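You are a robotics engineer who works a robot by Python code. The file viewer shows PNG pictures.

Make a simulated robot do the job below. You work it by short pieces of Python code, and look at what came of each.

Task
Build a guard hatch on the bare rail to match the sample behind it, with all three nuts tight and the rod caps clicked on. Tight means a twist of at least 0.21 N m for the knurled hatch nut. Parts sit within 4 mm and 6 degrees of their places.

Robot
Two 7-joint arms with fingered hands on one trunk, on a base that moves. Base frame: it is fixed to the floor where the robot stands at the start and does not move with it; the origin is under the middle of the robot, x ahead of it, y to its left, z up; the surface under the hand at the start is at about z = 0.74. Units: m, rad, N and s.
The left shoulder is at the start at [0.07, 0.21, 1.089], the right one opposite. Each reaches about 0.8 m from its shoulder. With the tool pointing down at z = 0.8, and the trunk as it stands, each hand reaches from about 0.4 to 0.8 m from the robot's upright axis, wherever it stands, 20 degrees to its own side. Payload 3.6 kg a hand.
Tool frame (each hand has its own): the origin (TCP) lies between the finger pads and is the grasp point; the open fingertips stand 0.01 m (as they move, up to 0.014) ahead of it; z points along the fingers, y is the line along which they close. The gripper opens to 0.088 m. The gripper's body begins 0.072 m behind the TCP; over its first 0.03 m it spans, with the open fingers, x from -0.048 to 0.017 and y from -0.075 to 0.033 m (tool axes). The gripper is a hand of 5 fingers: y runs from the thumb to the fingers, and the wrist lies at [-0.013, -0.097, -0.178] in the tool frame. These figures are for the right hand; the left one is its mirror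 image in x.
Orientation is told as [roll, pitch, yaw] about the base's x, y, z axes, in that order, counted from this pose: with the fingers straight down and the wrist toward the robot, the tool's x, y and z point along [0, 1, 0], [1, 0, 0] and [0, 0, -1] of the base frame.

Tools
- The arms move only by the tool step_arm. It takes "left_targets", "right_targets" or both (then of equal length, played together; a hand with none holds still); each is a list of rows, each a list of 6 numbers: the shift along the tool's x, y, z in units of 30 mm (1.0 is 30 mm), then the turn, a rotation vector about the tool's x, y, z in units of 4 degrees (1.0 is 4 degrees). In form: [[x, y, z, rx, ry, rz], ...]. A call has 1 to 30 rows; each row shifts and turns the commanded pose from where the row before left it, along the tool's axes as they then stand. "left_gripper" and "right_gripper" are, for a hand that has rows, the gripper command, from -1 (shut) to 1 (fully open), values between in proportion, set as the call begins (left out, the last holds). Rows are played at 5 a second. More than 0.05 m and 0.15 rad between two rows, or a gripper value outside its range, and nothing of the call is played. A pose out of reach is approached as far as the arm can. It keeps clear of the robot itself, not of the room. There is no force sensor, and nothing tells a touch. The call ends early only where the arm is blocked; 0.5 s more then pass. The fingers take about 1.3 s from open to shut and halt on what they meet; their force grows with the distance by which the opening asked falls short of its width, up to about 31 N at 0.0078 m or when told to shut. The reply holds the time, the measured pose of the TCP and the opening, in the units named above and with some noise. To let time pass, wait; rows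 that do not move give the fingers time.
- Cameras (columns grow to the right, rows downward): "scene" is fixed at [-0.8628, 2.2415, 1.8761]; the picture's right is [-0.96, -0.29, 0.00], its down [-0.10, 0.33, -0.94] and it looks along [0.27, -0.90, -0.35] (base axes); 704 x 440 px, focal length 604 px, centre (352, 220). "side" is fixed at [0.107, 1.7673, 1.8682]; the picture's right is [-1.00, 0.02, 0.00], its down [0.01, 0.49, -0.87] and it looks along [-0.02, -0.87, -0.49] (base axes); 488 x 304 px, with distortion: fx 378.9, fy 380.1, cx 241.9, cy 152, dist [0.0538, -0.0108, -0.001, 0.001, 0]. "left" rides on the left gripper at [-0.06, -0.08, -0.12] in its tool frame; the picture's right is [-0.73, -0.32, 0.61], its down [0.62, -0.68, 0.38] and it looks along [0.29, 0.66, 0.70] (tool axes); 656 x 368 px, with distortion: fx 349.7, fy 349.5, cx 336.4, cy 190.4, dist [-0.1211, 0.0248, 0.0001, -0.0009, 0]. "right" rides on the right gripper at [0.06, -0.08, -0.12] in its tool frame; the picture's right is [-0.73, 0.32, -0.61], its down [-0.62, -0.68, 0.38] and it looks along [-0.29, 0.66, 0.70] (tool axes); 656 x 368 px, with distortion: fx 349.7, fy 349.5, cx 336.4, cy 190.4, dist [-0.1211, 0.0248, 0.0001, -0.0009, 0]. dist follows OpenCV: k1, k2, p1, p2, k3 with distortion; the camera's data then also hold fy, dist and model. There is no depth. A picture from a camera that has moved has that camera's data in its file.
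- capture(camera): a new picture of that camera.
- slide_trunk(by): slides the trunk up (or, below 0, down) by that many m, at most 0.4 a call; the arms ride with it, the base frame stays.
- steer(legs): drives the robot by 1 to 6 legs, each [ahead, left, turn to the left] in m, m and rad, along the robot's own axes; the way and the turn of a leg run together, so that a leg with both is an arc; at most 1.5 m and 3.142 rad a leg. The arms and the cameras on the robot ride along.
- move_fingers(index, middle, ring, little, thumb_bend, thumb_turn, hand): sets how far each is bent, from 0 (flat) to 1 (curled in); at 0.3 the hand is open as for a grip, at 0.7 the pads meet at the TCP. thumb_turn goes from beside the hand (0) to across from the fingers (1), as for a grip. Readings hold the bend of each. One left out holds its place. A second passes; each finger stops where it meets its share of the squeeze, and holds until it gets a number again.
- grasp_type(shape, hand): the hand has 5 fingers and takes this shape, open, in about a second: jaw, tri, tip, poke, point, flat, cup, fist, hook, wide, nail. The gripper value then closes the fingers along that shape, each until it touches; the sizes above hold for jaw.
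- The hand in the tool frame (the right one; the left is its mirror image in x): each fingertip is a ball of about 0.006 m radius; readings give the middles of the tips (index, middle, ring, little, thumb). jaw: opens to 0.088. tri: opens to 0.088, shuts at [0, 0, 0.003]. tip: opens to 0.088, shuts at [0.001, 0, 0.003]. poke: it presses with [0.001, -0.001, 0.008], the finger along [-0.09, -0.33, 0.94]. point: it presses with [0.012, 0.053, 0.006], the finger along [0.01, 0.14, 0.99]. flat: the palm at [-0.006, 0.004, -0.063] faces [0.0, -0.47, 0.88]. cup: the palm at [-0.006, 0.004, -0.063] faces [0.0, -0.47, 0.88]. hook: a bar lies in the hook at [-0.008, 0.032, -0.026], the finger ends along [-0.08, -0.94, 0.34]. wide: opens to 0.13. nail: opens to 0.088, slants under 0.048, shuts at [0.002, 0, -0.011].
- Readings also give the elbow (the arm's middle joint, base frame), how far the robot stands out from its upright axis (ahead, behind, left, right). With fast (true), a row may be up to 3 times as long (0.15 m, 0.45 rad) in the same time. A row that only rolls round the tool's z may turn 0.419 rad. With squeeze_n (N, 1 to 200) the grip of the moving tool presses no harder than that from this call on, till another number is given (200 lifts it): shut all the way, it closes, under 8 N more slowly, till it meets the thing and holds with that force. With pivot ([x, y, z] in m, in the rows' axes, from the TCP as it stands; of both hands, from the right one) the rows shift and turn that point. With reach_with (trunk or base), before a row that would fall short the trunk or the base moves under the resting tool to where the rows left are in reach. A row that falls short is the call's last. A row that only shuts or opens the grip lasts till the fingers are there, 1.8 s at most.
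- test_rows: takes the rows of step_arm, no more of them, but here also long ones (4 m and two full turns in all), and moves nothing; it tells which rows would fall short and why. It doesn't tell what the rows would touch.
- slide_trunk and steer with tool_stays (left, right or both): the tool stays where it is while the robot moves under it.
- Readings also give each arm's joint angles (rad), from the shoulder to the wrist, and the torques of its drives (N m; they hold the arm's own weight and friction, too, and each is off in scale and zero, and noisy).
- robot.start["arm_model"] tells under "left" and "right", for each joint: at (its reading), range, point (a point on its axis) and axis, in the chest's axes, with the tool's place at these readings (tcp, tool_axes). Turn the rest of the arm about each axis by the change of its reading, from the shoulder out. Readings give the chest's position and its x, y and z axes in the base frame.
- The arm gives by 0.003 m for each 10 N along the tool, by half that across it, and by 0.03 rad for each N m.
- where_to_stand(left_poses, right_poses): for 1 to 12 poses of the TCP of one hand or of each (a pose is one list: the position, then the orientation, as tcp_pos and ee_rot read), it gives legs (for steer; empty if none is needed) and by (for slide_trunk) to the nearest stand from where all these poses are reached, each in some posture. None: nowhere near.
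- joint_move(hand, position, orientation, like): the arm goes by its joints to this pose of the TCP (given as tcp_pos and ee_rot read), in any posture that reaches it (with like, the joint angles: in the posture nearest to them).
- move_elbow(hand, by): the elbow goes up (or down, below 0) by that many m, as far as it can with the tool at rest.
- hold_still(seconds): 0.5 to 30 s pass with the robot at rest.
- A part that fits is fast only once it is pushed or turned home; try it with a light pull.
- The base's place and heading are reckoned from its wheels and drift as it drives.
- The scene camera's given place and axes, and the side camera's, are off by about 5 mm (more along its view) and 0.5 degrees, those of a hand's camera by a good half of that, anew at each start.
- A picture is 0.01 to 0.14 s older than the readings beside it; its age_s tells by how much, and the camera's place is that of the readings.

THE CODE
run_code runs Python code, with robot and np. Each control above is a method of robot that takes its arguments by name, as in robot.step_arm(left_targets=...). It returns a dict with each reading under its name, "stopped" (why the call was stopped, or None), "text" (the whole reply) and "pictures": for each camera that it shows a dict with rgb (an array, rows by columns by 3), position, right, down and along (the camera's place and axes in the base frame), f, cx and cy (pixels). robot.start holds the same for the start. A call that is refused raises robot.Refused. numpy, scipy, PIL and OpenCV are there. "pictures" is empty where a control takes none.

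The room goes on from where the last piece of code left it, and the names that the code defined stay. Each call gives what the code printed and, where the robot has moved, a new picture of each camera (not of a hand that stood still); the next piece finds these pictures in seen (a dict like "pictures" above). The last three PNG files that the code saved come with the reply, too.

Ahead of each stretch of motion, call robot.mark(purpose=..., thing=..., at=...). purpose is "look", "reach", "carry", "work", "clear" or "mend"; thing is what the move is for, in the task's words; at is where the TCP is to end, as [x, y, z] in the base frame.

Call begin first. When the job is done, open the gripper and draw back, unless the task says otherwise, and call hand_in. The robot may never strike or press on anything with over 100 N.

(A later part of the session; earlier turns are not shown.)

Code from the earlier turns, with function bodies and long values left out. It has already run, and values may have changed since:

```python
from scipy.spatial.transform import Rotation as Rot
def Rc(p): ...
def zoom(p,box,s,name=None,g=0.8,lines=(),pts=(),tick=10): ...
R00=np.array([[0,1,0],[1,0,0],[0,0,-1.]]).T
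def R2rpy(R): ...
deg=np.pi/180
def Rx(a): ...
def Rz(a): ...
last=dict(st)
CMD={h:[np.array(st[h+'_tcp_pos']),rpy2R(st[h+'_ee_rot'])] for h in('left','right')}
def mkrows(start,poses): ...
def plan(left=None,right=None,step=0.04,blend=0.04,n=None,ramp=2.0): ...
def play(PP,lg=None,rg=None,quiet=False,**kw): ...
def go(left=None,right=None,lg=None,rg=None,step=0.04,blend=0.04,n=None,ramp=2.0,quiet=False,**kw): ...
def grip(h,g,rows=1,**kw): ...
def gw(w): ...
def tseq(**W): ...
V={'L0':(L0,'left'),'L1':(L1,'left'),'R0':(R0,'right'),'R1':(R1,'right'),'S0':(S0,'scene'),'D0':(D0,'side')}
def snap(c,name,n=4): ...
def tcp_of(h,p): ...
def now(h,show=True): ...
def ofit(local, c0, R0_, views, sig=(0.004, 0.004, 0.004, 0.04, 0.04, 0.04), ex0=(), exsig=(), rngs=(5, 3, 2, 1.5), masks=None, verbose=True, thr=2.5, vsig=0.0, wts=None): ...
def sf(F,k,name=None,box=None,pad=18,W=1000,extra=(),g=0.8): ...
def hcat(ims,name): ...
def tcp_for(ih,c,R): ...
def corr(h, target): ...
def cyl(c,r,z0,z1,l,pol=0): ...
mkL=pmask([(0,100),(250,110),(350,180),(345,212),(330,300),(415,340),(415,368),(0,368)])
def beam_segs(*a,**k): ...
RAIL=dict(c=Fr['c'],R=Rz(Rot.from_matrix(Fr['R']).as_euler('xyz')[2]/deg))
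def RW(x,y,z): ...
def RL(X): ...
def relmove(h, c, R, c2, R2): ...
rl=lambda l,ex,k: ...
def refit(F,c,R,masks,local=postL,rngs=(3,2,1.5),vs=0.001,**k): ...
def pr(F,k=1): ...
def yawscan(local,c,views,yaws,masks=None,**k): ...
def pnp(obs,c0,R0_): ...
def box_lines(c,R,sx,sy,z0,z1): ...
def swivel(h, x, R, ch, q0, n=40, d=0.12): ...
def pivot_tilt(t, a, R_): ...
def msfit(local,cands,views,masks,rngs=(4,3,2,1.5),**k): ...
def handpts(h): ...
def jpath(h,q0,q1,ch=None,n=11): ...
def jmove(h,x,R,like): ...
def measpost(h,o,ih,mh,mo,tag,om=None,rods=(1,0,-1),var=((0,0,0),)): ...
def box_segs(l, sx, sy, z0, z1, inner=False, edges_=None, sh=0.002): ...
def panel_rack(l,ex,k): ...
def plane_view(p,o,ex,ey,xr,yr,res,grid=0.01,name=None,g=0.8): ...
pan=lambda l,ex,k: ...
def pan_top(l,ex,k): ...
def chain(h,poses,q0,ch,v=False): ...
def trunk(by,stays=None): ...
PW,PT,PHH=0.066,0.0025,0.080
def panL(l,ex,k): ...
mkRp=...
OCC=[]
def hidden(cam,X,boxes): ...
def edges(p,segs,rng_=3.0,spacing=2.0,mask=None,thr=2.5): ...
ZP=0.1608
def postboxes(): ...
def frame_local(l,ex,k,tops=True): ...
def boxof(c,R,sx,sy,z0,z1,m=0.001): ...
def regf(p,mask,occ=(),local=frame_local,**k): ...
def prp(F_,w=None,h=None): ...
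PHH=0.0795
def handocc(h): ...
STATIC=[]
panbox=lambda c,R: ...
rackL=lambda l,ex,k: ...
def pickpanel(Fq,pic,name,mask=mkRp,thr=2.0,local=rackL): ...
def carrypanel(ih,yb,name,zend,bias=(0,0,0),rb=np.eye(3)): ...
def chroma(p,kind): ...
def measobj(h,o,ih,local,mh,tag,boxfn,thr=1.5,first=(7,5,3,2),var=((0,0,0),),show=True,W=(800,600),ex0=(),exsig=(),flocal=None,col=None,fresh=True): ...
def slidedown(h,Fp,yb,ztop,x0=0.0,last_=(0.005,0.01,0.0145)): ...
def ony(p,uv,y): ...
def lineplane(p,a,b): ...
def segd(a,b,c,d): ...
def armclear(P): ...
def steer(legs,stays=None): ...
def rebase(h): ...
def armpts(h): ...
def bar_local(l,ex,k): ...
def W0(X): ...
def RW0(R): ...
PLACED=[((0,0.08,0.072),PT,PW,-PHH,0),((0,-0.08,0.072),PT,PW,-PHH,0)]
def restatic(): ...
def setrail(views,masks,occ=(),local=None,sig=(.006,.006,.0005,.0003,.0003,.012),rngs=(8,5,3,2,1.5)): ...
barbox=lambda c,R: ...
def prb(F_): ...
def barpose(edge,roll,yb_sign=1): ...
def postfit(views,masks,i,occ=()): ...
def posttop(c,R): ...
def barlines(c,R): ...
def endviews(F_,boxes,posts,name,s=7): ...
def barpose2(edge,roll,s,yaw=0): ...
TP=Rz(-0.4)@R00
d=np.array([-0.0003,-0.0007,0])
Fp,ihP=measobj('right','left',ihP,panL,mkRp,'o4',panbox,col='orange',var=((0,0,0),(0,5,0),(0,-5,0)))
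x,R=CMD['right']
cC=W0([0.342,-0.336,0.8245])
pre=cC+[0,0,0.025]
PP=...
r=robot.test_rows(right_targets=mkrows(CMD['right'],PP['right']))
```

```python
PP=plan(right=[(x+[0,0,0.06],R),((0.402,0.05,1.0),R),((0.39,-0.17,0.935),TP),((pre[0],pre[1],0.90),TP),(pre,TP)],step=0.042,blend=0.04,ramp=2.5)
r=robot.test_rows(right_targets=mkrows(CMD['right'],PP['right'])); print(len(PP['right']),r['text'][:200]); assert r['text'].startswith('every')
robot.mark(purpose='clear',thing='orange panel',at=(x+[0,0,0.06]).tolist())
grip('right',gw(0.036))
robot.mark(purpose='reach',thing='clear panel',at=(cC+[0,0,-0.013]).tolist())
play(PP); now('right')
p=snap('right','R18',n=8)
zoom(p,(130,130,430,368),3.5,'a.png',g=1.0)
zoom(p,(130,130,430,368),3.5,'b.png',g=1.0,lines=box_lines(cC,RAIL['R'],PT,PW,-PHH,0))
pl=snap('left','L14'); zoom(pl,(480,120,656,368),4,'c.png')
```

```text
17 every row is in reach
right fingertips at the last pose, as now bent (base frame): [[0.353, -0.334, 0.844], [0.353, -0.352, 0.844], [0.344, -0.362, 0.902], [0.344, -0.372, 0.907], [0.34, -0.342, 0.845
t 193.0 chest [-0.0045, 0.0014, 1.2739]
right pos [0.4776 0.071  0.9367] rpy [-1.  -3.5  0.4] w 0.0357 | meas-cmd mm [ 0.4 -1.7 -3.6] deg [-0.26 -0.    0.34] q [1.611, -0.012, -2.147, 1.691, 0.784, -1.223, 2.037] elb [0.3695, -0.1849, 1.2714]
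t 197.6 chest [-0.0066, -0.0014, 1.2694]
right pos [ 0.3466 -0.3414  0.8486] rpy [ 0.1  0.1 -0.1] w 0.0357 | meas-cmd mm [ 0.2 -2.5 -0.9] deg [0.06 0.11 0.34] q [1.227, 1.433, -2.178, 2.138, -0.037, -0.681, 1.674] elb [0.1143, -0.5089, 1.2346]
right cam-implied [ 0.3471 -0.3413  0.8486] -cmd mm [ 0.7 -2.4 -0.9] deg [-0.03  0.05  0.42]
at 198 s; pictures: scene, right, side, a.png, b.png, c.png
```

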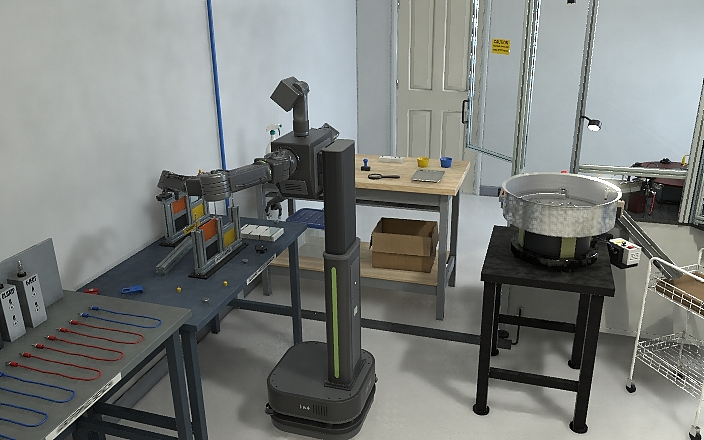

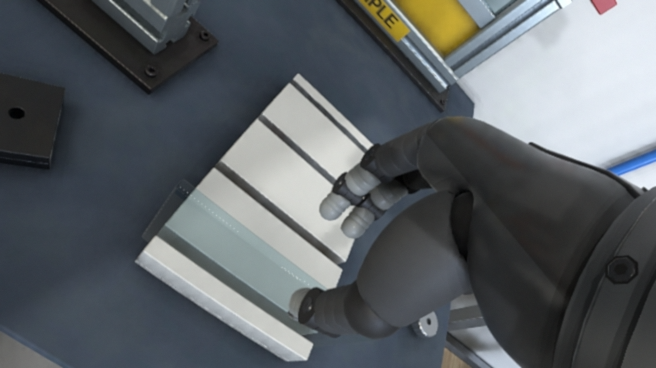

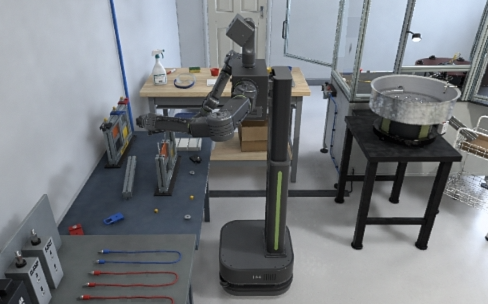

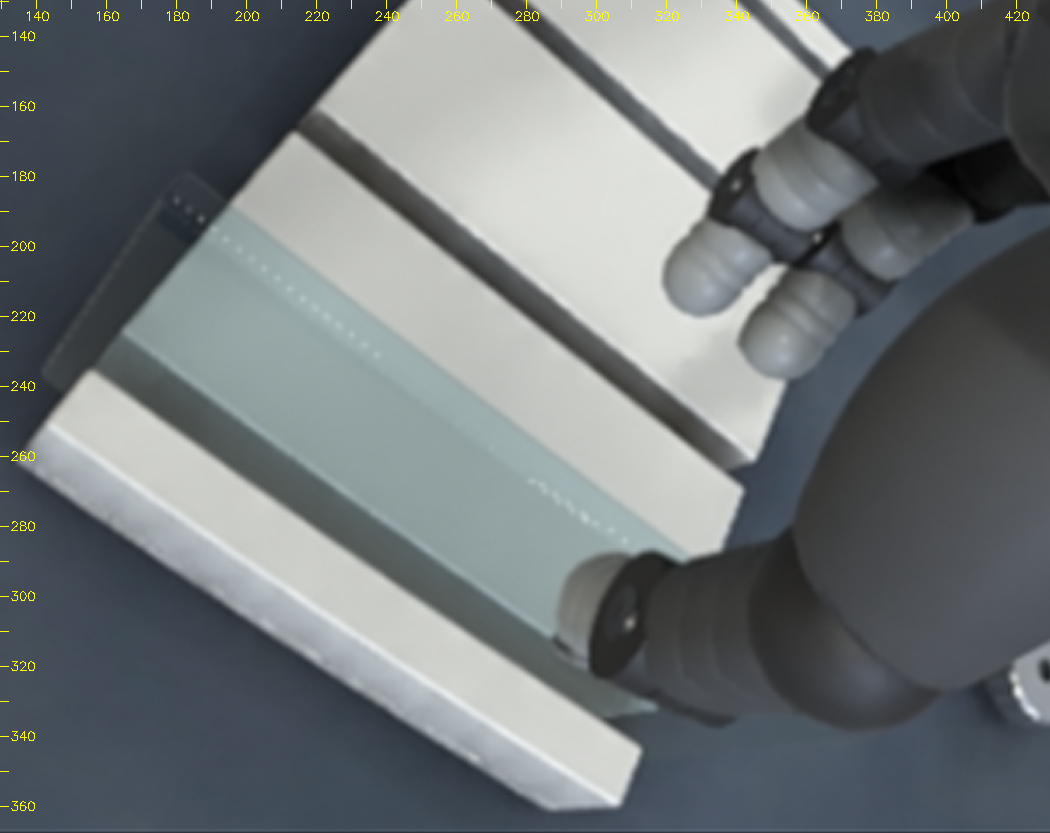

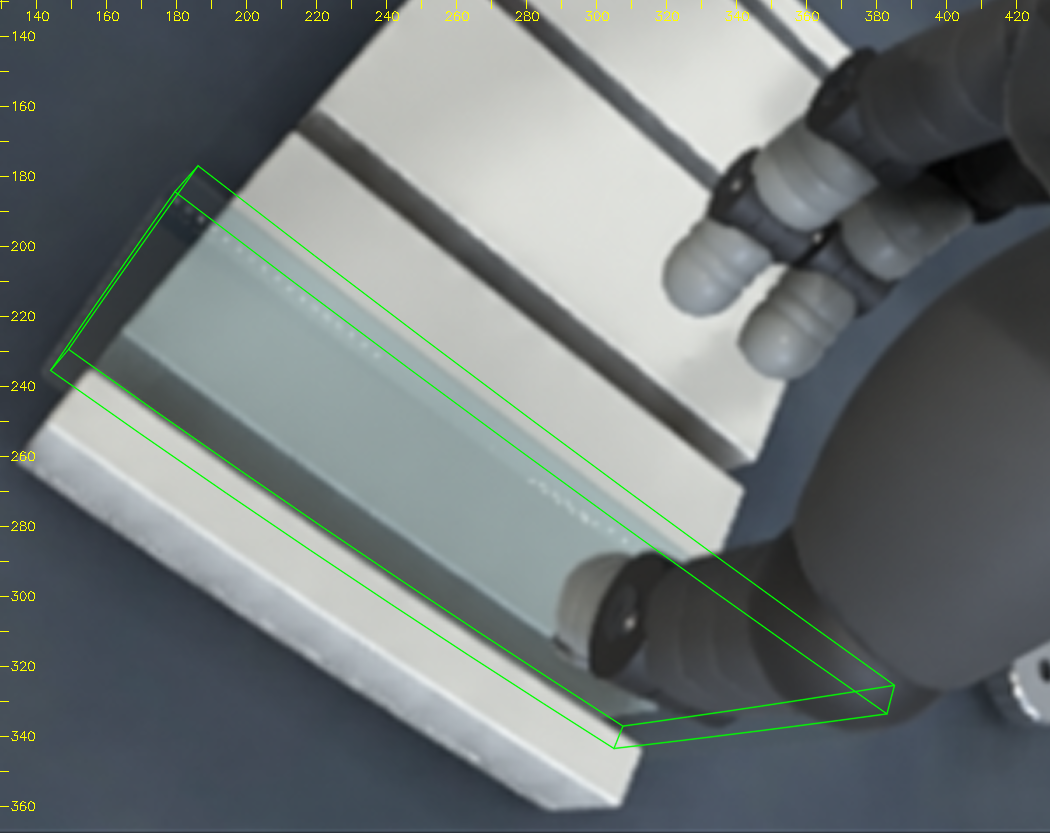

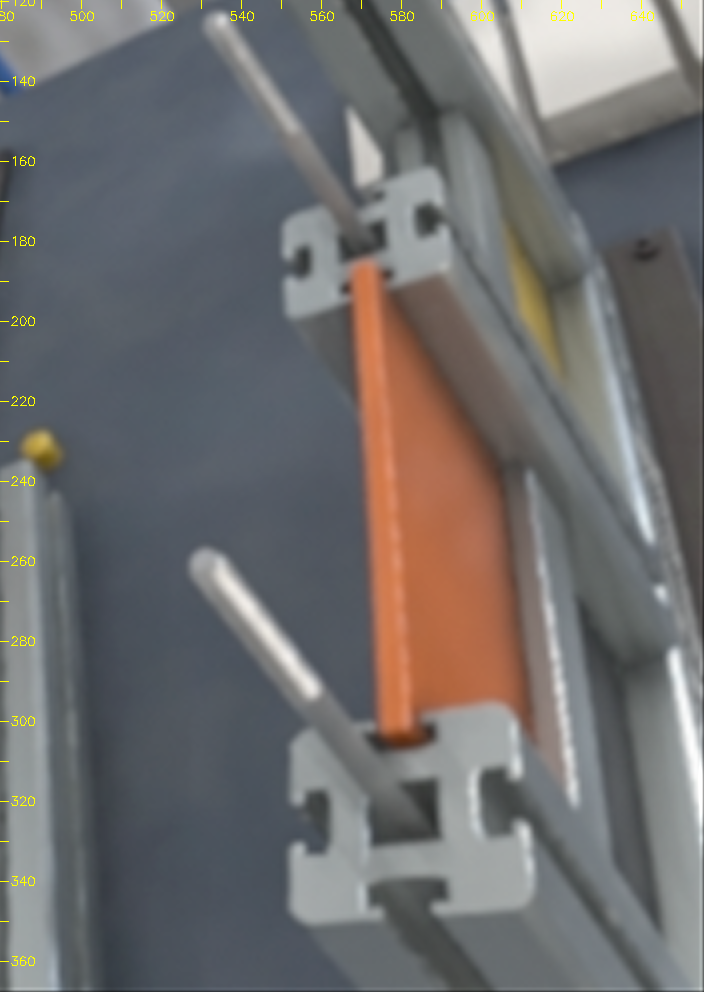

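```python
Fq=ofit(rackL,cC+[-0.002,0.001,0],RAIL['R']@Rz(-0.7),[p],masks=[mkRp],sig=(.002,.002,.0005,.003,.01,.02),thr=1.0,rngs=(3,2,1.5)); sf(Fq,0,'a.png',g=1.0)
```

```text
c [ 0.3443 -0.3377  0.8245] rot deg [ 0.    0.01 -0.59] ex [] | sd mm [0.28 0.2  0.47] deg [0.17 0.57 0.28] [] [(72, 0.06)]
at 198 s; pictures: a.png
```

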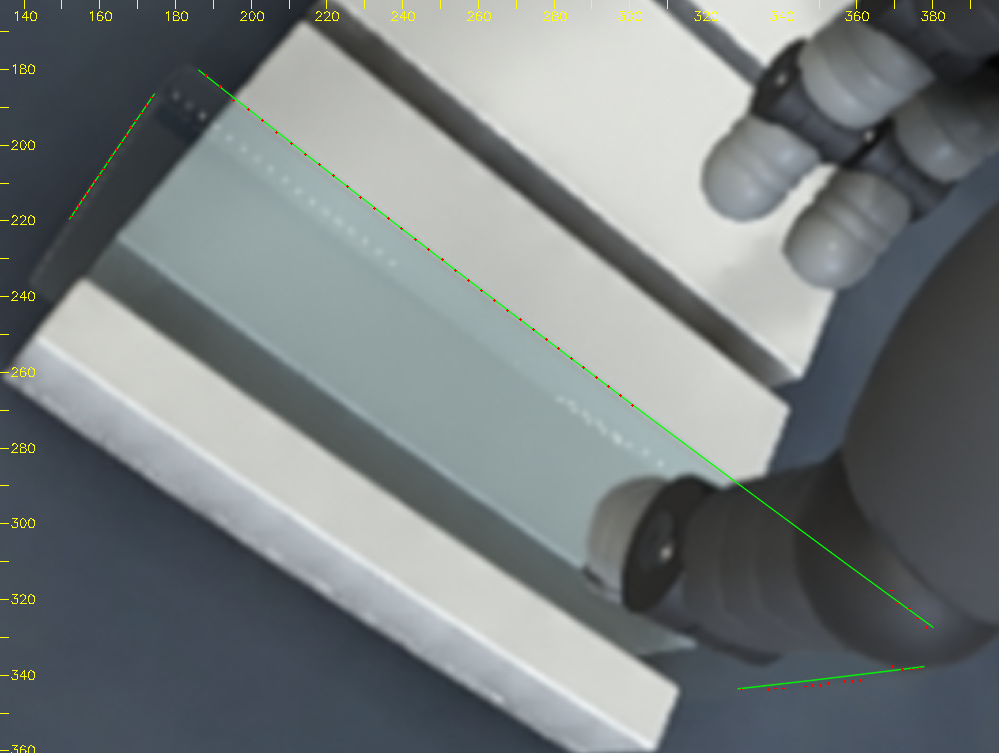

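```python
bgL=snap('left','L15',n=16)
ihC=pickpanel(Fq,p,'clear panel',thr=1.0); print(np.round(ihC[0]*1e3,1),np.round(Rot.from_matrix(R00@ihC[1]).as_euler('xyz')/deg,2))
ihG=(ihC[0]+[-0.0005,0.0009,-0.0005],Rx(2.2)@ihC[1])
tg=corr('right',tcp_for(ihG,RW(0,-0.08,ZP+PHH+0.009),RAIL['R'])); print(tg[0],R2rpy(tg[1])/deg)
x0,R0_=CMD['right']
wr=[(x0+[0,0,0.105],R0_),((0.46,-0.30,1.09),R0_),((tg[0][0],-0.2,1.125),tg[1]),((tg[0][0],tg[0][1],1.125),tg[1]),tg]
PP=plan(right=wr,step=0.04,blend=0.045,ramp=3); r=robot.test_rows(right_targets=mkrows(CMD['right'],PP['right'])); print(len(PP['right']),r['text'][:200])
for a in PP['right']: print(np.round(a[0],3))
```

```text
c [ 0.3443 -0.3377  0.8246] rot deg [ 0.    0.02 -0.59] ex [] | sd mm [0.28 0.2  0.47] deg [0.17 0.57 0.28] [] [(72, 0.06)] 
right cam-implied [ 0.3453 -0.335   0.8113] -cmd mm [ 0.7  0.3 -1.2] deg [0.05 0.15 0.3 ]
t 199.9 chest [-0.0064, -0.0014, 1.2694]
right pos [ 0.3463 -0.3372  0.811 ] rpy [-0.1  0.1 -0.6] w 0.0007 | meas-cmd mm [ 1.7 -1.9 -1.5] deg [-0.08  0.17  0.19] q [1.112, 1.325, -2.162, 2.037, -0.169, -0.696, 1.841] elb [0.1385, -0.5034, 1.2109]
[[0.0077, 0.0048, 0.0031], [-0.0075, 0.0059, 0.0029], [-0.0208, -0.006, -0.0484], [-0.0293, -0.0071, -0.0533], [0.0003, -0.0083, 0.0037]]
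c [ 0.3448 -0.3372  0.825 ] rot deg [-0.12  0.26 -0.81] ex [] | sd mm [0.57 0.17 0.81] deg [0.25 1.05 0.38] [] [(85, 0.26)] 
[ -2.1  -0.8 -13.7] [-0.2   0.15 -0.31]
[ 0.4757 -0.0866  1.0248] [ 0.1514 -2.519   0.0875]
19 every row is in reach
right fingertips at the last pose, as now bent (base frame): [[0.481, -0.081, 1.02], [0.482, -0.096, 1.02], [0.468, -0.109, 1.07], [0.467, -0.118, 1.075], [0.468, -0.088, 1.019]]
[ 0.345 -0.335  0.819]
[ 0.345 -0.335  0.839]
[ 0.345 -0.335  0.872]
[ 0.349 -0.334  0.91 ]
[ 0.364 -0.329  0.945]
[ 0.385 -0.323  0.978]
[ 0.407 -0.316  1.011]
[ 0.429 -0.31   1.043]
[ 0.449 -0.3    1.074]
[ 0.462 -0.277  1.096]
[ 0.469 -0.242  1.11 ]
[ 0.474 -0.204  1.12 ]
[ 0.476 -0.165  1.125]
[ 0.476 -0.126  1.125]
[ 0.476 -0.097  1.113]
[ 0.476 -0.087  1.084]
[ 0.476 -0.087  1.051]
[ 0.476 -0.087  1.031]
[ 0.476 -0.087  1.025]
at 200 s; pictures: scene, right, side, b.png
```

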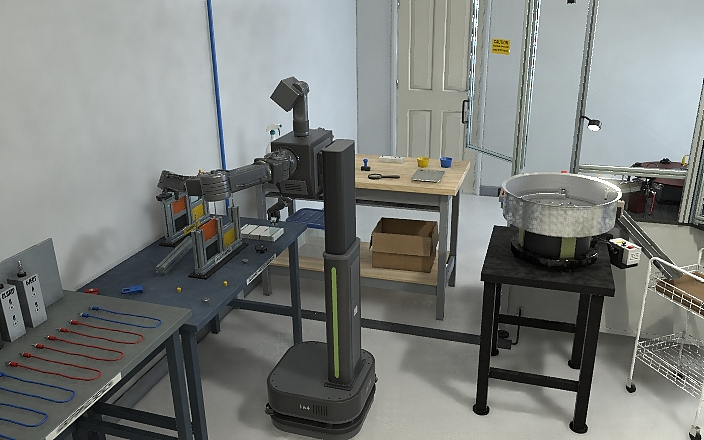

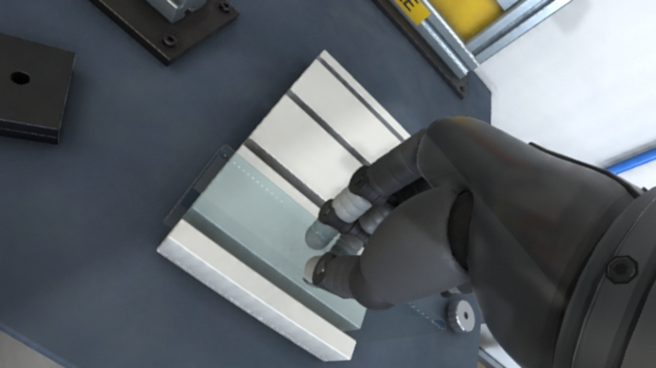

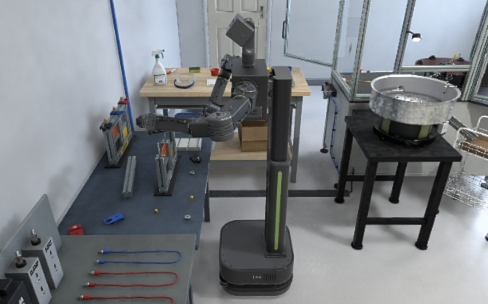

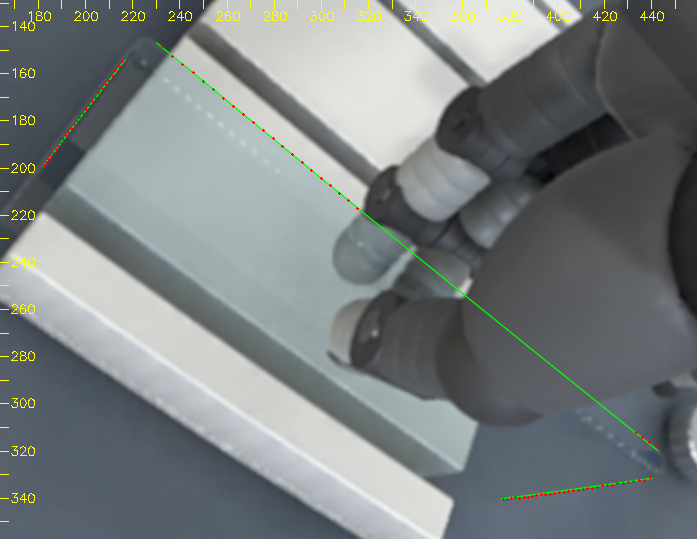

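```python
robot.mark(purpose='carry',thing='clear panel',at=RW(0,-0.08,0.15).tolist())
play(PP)
now('right'); pr=snap('right','e1r',n=16); pl=snap('left','e1l',n=16)
x,R=tcp_of('right',V['e1r'][0]); c,Rp=x+R@ihG[0],R@ihG[1]
def boost(p,lo,k): 
    q=dict(p); q['rgb']=np.clip((p['rgb'].astype(float)-lo)*k,0,255).astype(np.uint8); return q
zoom(boost(pr,40,2.0),(130,110,470,368),3.4,'a.png',g=1.0)
d=pl['rgb'].astype(float)-bgL['rgb'].astype(float); qd=dict(pl); qd['rgb']=np.clip(128+d*4,0,255).astype(np.uint8)
L=box_lines(c,Rp,PT,PW,-PHH,0)
hcat([zoom(boost(pl,30,1.5),(500,40,610,200),5,g=1.0),zoom(qd,(500,40,610,200),5,g=1.0),zoom(pl,(500,40,610,200),5,g=1.0,lines=L)],'b.png')
zoom(boost(pr,40,2.0),(130,110,470,368),3.4,'c.png',g=1.0,lines=L)
```

```text
t 204.8 chest [-0.0044, -0.0009, 1.2701]
right pos [ 0.4752 -0.0883  1.0237] rpy [ 0.3 -2.4  0.3] w 0.0 | meas-cmd mm [-0.5 -1.7 -1.1] deg [0.19 0.11 0.26] q [1.843, 0.579, -2.128, 2.161, 0.785, -1.18, 1.84] elb [0.3256, -0.3612, 1.3293]
right cam-implied [ 0.4747 -0.0886  1.0235] -cmd mm [-1.  -2.  -1.2] deg [0.07 0.17 0.3 ]
at 205 s; pictures: scene, right, side, a.png, b.png, c.png
```

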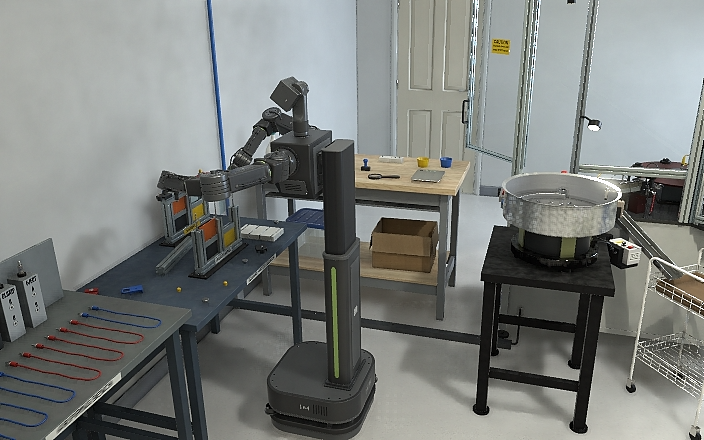

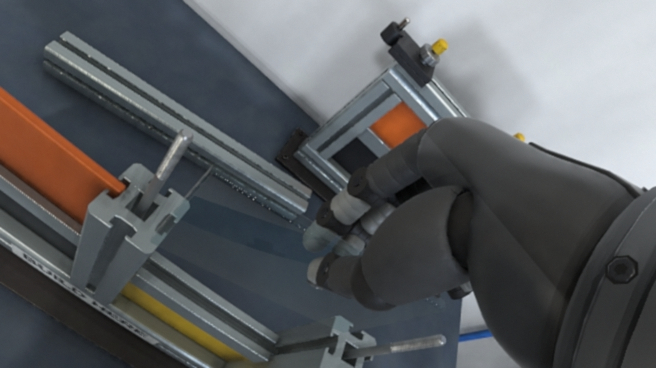

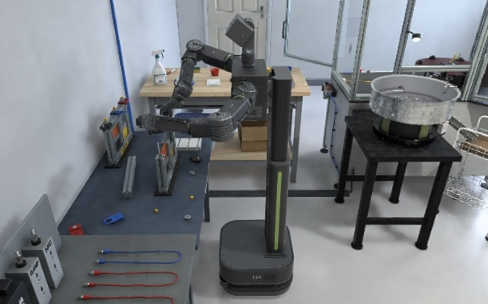

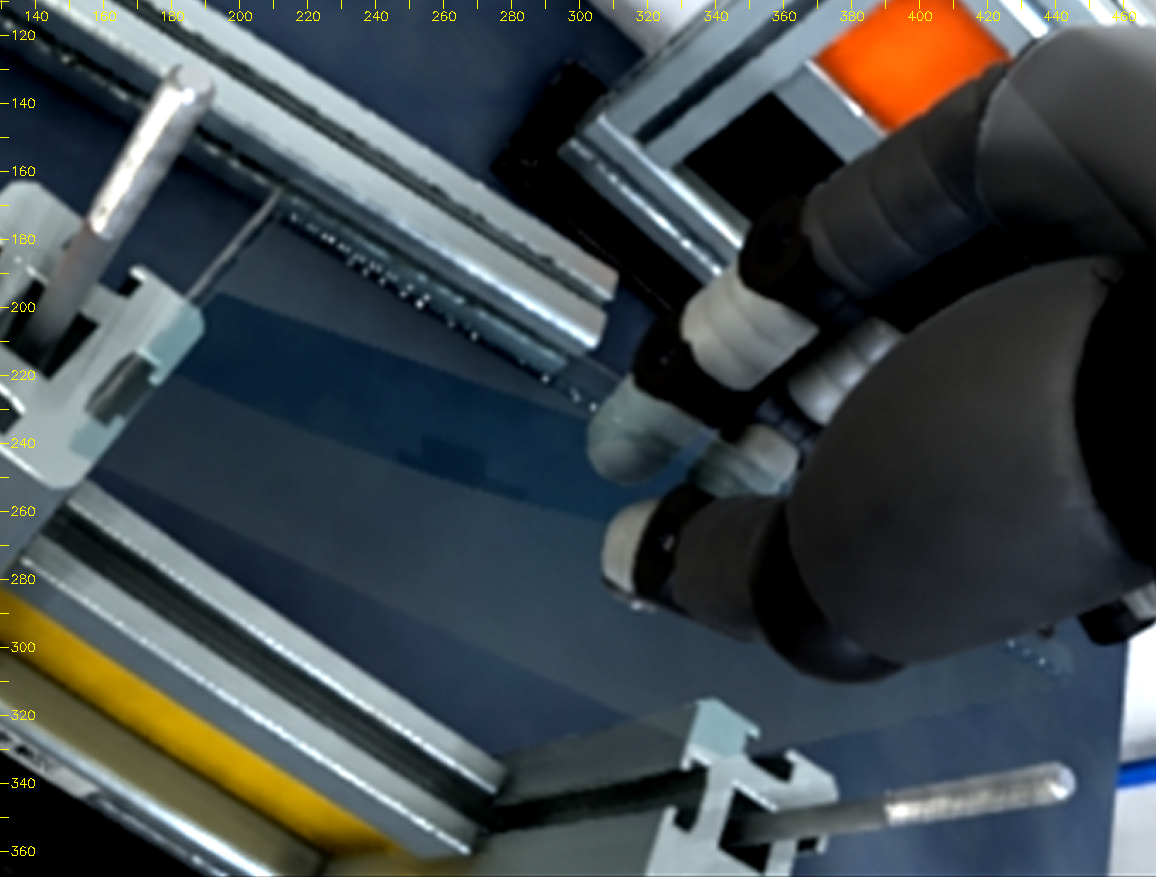

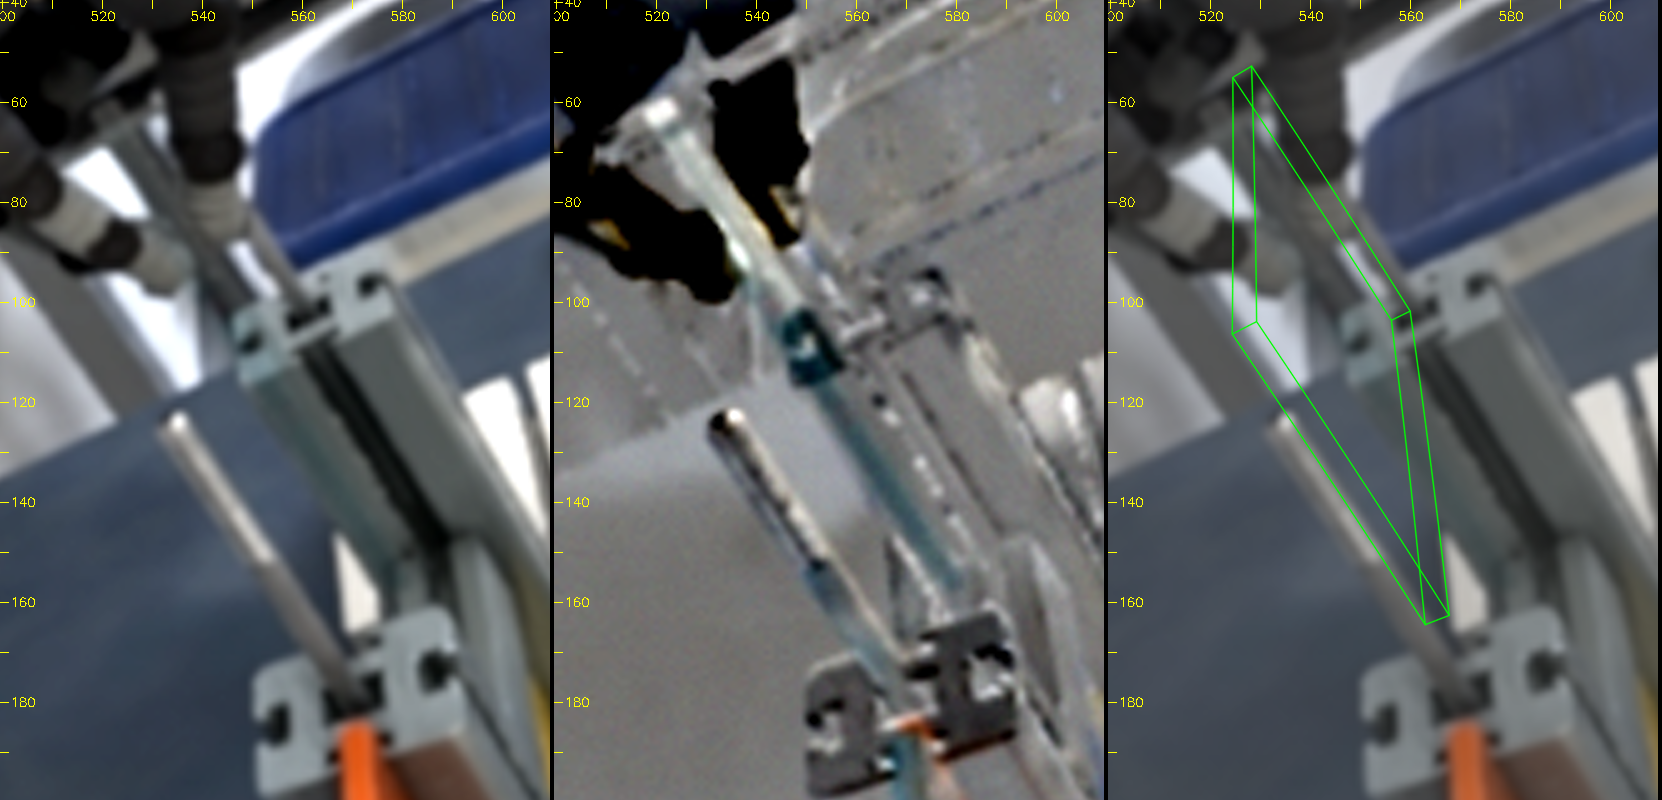

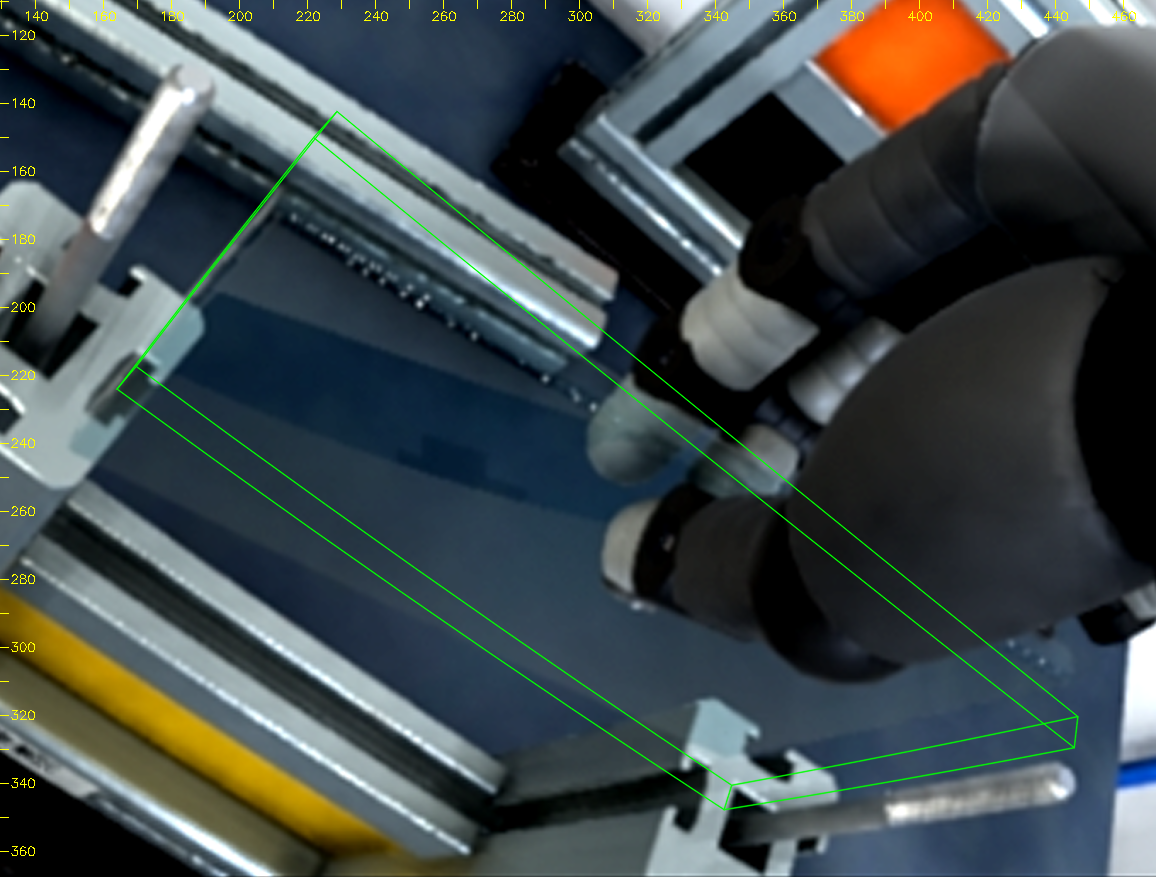

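```python
print(last['right_fingertips'],last['right_bend'])
c2,R2=pnp([(pr,(PT,PW,0),(214.5,161.5)),(pr,(-PT,PW,-PHH),(150,241)),(pr,(-PT,-PW,-PHH),(337.5,335)),(pr,(-PT,-PW,0),(445.5,308.5))],c,Rp)
print(c2,Rot.from_matrix(R2).as_euler('xyz')/deg)
def teal(p):
    im=p['rgb'].astype(np.float32); f=((im[...,1]+im[...,2])/2-im[...,0])
    q=dict(p); q['rgb']=np.repeat(np.clip(60+f*5,0,255)[...,None],3,2).astype(np.uint8); return q
prb_=boost(pr,20,2.5)
Fe=ofit(panL,c2,R2,[prb_],masks=[mkRp],rngs=(2.5,2,1.5),thr=1.0); sf(Fe,0,'a.png',g=1.0); prp(Fe)
L=box_lines(Fe['c'],Fe['R'],PT,PW,-PHH,0)
hcat([zoom(qd,(500,40,610,200),5,g=1.0),zoom(qd,(500,40,610,200),5,g=1.0,lines=L)],'b.png')
zoom(teal(pr),(130,110,470,368),3.2,'c.png',g=1.0)
```

```text
[[0.008, 0.0043, 0.0036], [-0.0085, 0.0064, 0.0039], [-0.0211, -0.0037, -0.0551], [-0.0303, -0.0047, -0.0583], [-0.0008, -0.0077, 0.0016]] [0.7, 0.69, 1.0, 1.0, 0.69, 1.0]
pnp res [ 0.9 -1.  -1.6  0.9  3.9 -1.3 -2.8  1.5]
[ 0.4743 -0.0915  1.0365] [1.5889 1.3357 9.8216]
c [ 0.4739 -0.0911  1.0368] rot deg [0.37 0.62 9.75] ex [] | sd mm [0.52 0.21 0.8 ] deg [0.28 0.21 0.21] [] [(164, 0.15)] 
corners mm: BL [-14.3 -16.6 169.3] BR [   7.8 -146.8  168.5] top [ -2.3 -82.1 248.4] rot [0.37 0.62 9.65]
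at 205 s; pictures: a.png, b.png, c.png
```

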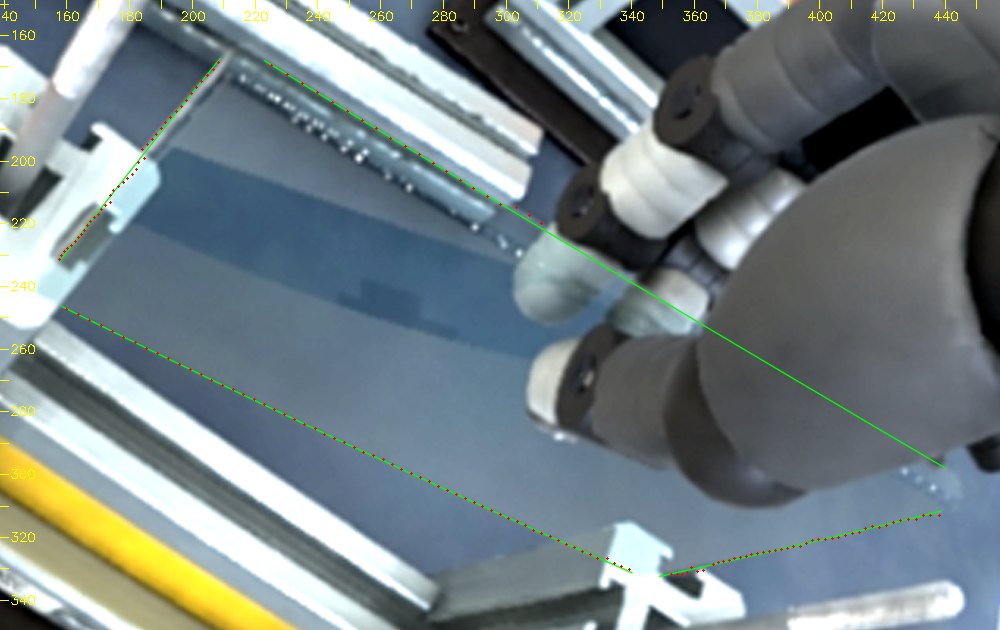

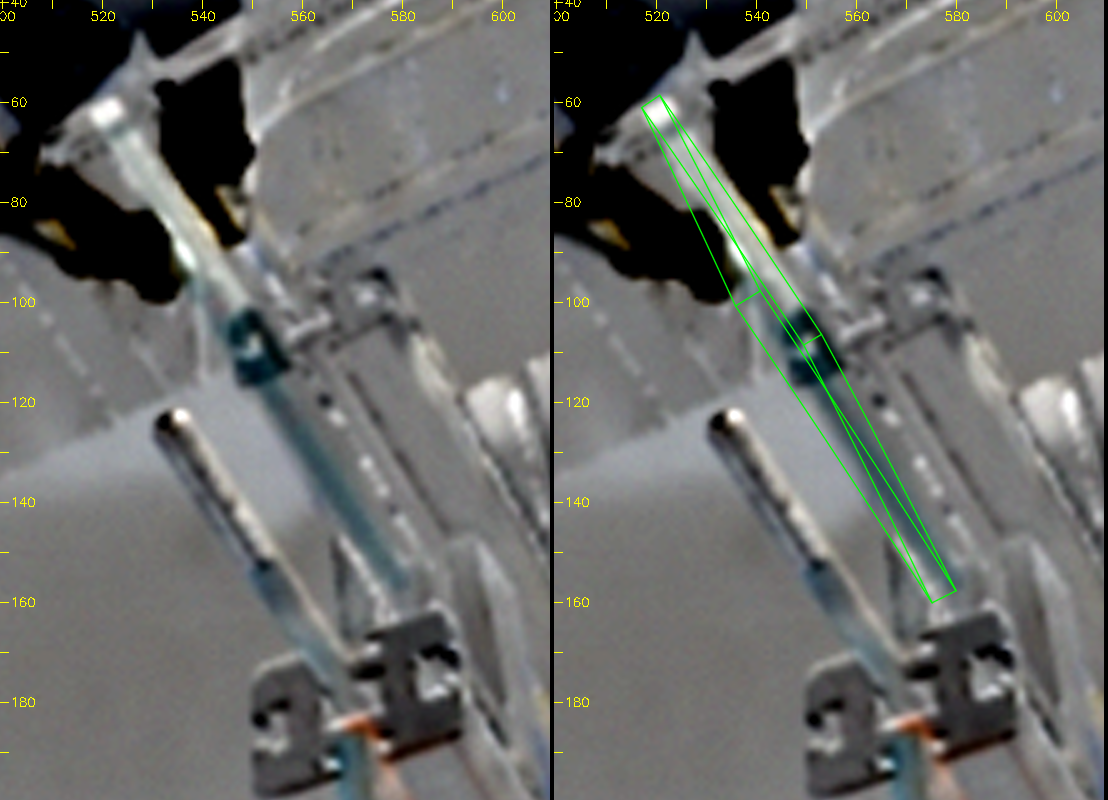

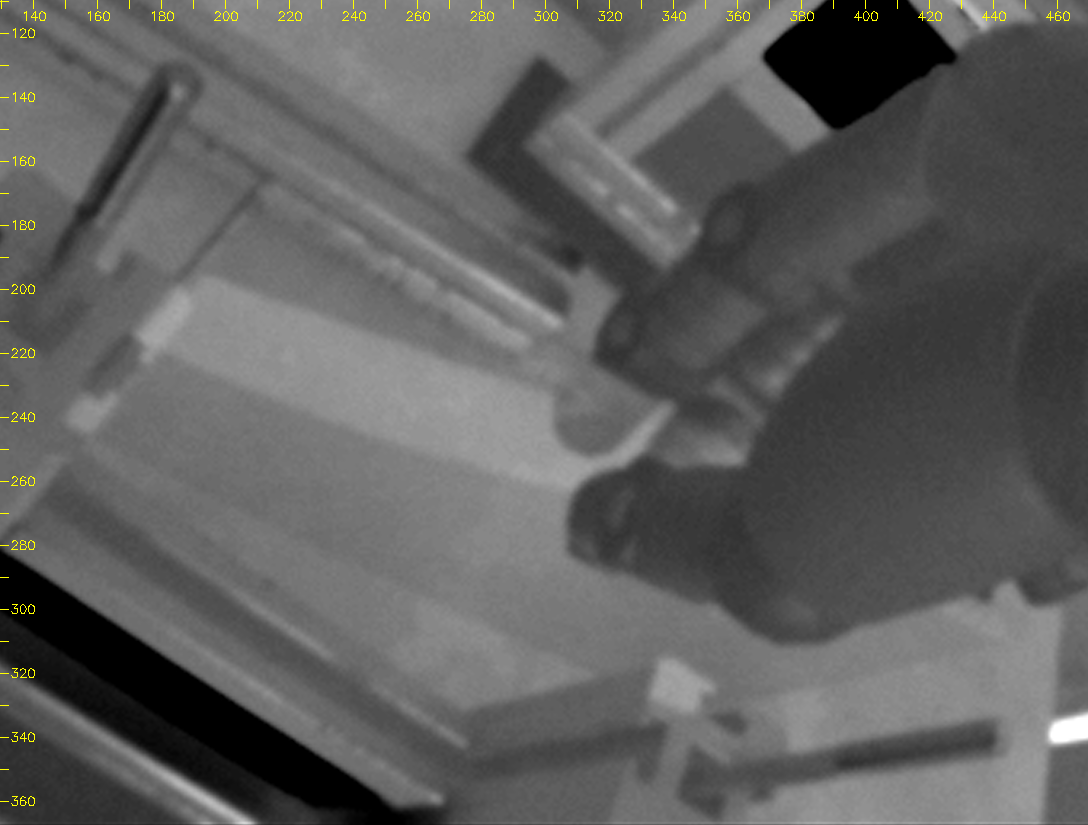

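```python
q,_=regf(pr,mkRp,[panbox(Fe['c'],Fe['R'])]+STATIC)
Fe=ofit(panL,q['position']+Rc(q).T@Rc(pr)@(Fe['c']-pr['position']),Rc(q).T@Rc(pr)@Fe['R'],[boost(q,20,2.5)],masks=[mkRp],rngs=(2,1.5),thr=1.0); prp(Fe)
t=relmove('right',Fe['c'],Fe['R'],RW(0,-0.08,ZP+PHH+0.0035),RAIL['R']@Rz(-0.2))
ok=tseq(right=[t]); print(R2rpy(t[1])/deg)
def measclear(tag,F_,h0):
    # F_: last fit, h0: the hand's command at that fit
    dR=CMD['right'][1]@h0[1].T; c=CMD['right'][0]+dR@(F_['c']-h0[0]); Rp=dR@F_['R']
    now('right'); pr=snap('right',tag+'r',n=16); pl=snap('left',tag+'l',n=16)
    q,_=regf(pr,mkRp,[panbox(c,Rp)]+STATIC); ql,_=regf(pl,mkL,[panbox(c,Rp)]+STATIC+handocc('right'))
    OCC[:]=postboxes()+STATIC
    F=msfit(panL,[(c,Rz(a)@Rp) for a in(0,-2,2,-5,5)],[boost(q,20,2.5)],[mkRp],rngs=(4,3,2,1.5),thr=1.0); OCC[:]=[]
    prp(F); sf(F,0,'a.png',g=1.0)
    d=pl['rgb'].astype(float)-bgL['rgb'].astype(float); qd=dict(ql); qd['rgb']=np.clip(128+d*4,0,255).astype(np.uint8)
    L=box_lines(F['c'],F['R'],PT,PW,-PHH,0)
    hcat([zoom(boost(ql,30,1.5),(510,50,600,200),6,g=1.0),zoom(qd,(510,50,600,200),6,g=1.0),zoom(qd,(510,50,600,200),6,g=1.0,lines=L)],'b.png')
    F['ql']=ql; F['qd']=qd
    return F
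if ok:
    h0=list(CMD['right']); go(right=[t],n=4); Fe=measclear('e2',Fe,h0)
```

```text
c [ 0.4754 -0.0098  0.7901] rot deg [ 0.08  0.04 -0.24] ex [] | sd mm [0.14 0.13 0.29] deg [0.05 0.05 0.06] [] [(478, 0.4)] 
c [ 0.475  -0.0901  1.0353] rot deg [ 0.27  0.58 10.09] ex [] | sd mm [0.52 0.21 0.8 ] deg [0.28 0.21 0.21] [] [(164, 0.15)] 
corners mm: BL [-13.6 -15.8 167.7] BR [   9.3 -145.8  167.1] top [ -1.3 -81.  246.9] rot [ 0.27  0.58 10.  ]
every row is in reach
[ -0.0163  -3.1406 -10.0986]
t 206.1 chest [-0.0035, 0.0, 1.2722]
right pos [ 0.4775 -0.0871  1.0206] rpy [-0.3 -3.2 -9.6] w 0.0 | meas-cmd mm [-0.2 -1.3 -1.1] deg [-0.32  0.05  0.51] q [1.862, 0.482, -2.162, 2.124, 0.836, -1.279, 2.025] elb [0.3377, -0.3366, 1.3403]
right cam-implied [ 0.4768 -0.0855  1.0214] -cmd mm [-0.9  0.3 -0.3] deg [-0.31  0.19  0.46]
c [ 0.4743 -0.0071  0.7924] rot deg [ 0.06  0.02 -0.21] ex [] | sd mm [0.18 0.14 0.47] deg [0.05 0.05 0.07] [] [(423, 0.42)] 
c [ 0.4735 -0.0087  0.7892] rot deg [ 0.    0.07 -0.13] ex [] | sd mm [0.19 0.51 0.56] deg [0.05 0.05 0.05] [] [(453, 0.47)] 
scores [114, 114, 61, 85, 48]
corners mm: BL [  2.4 -14.3 164.6] BR [  -1.1 -146.2  165.3] top [  0.4 -79.9 244.5] rot [-0.29 -0.17 -1.53]
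at 206 s; pictures: scene, right, side, a.png, b.png
```

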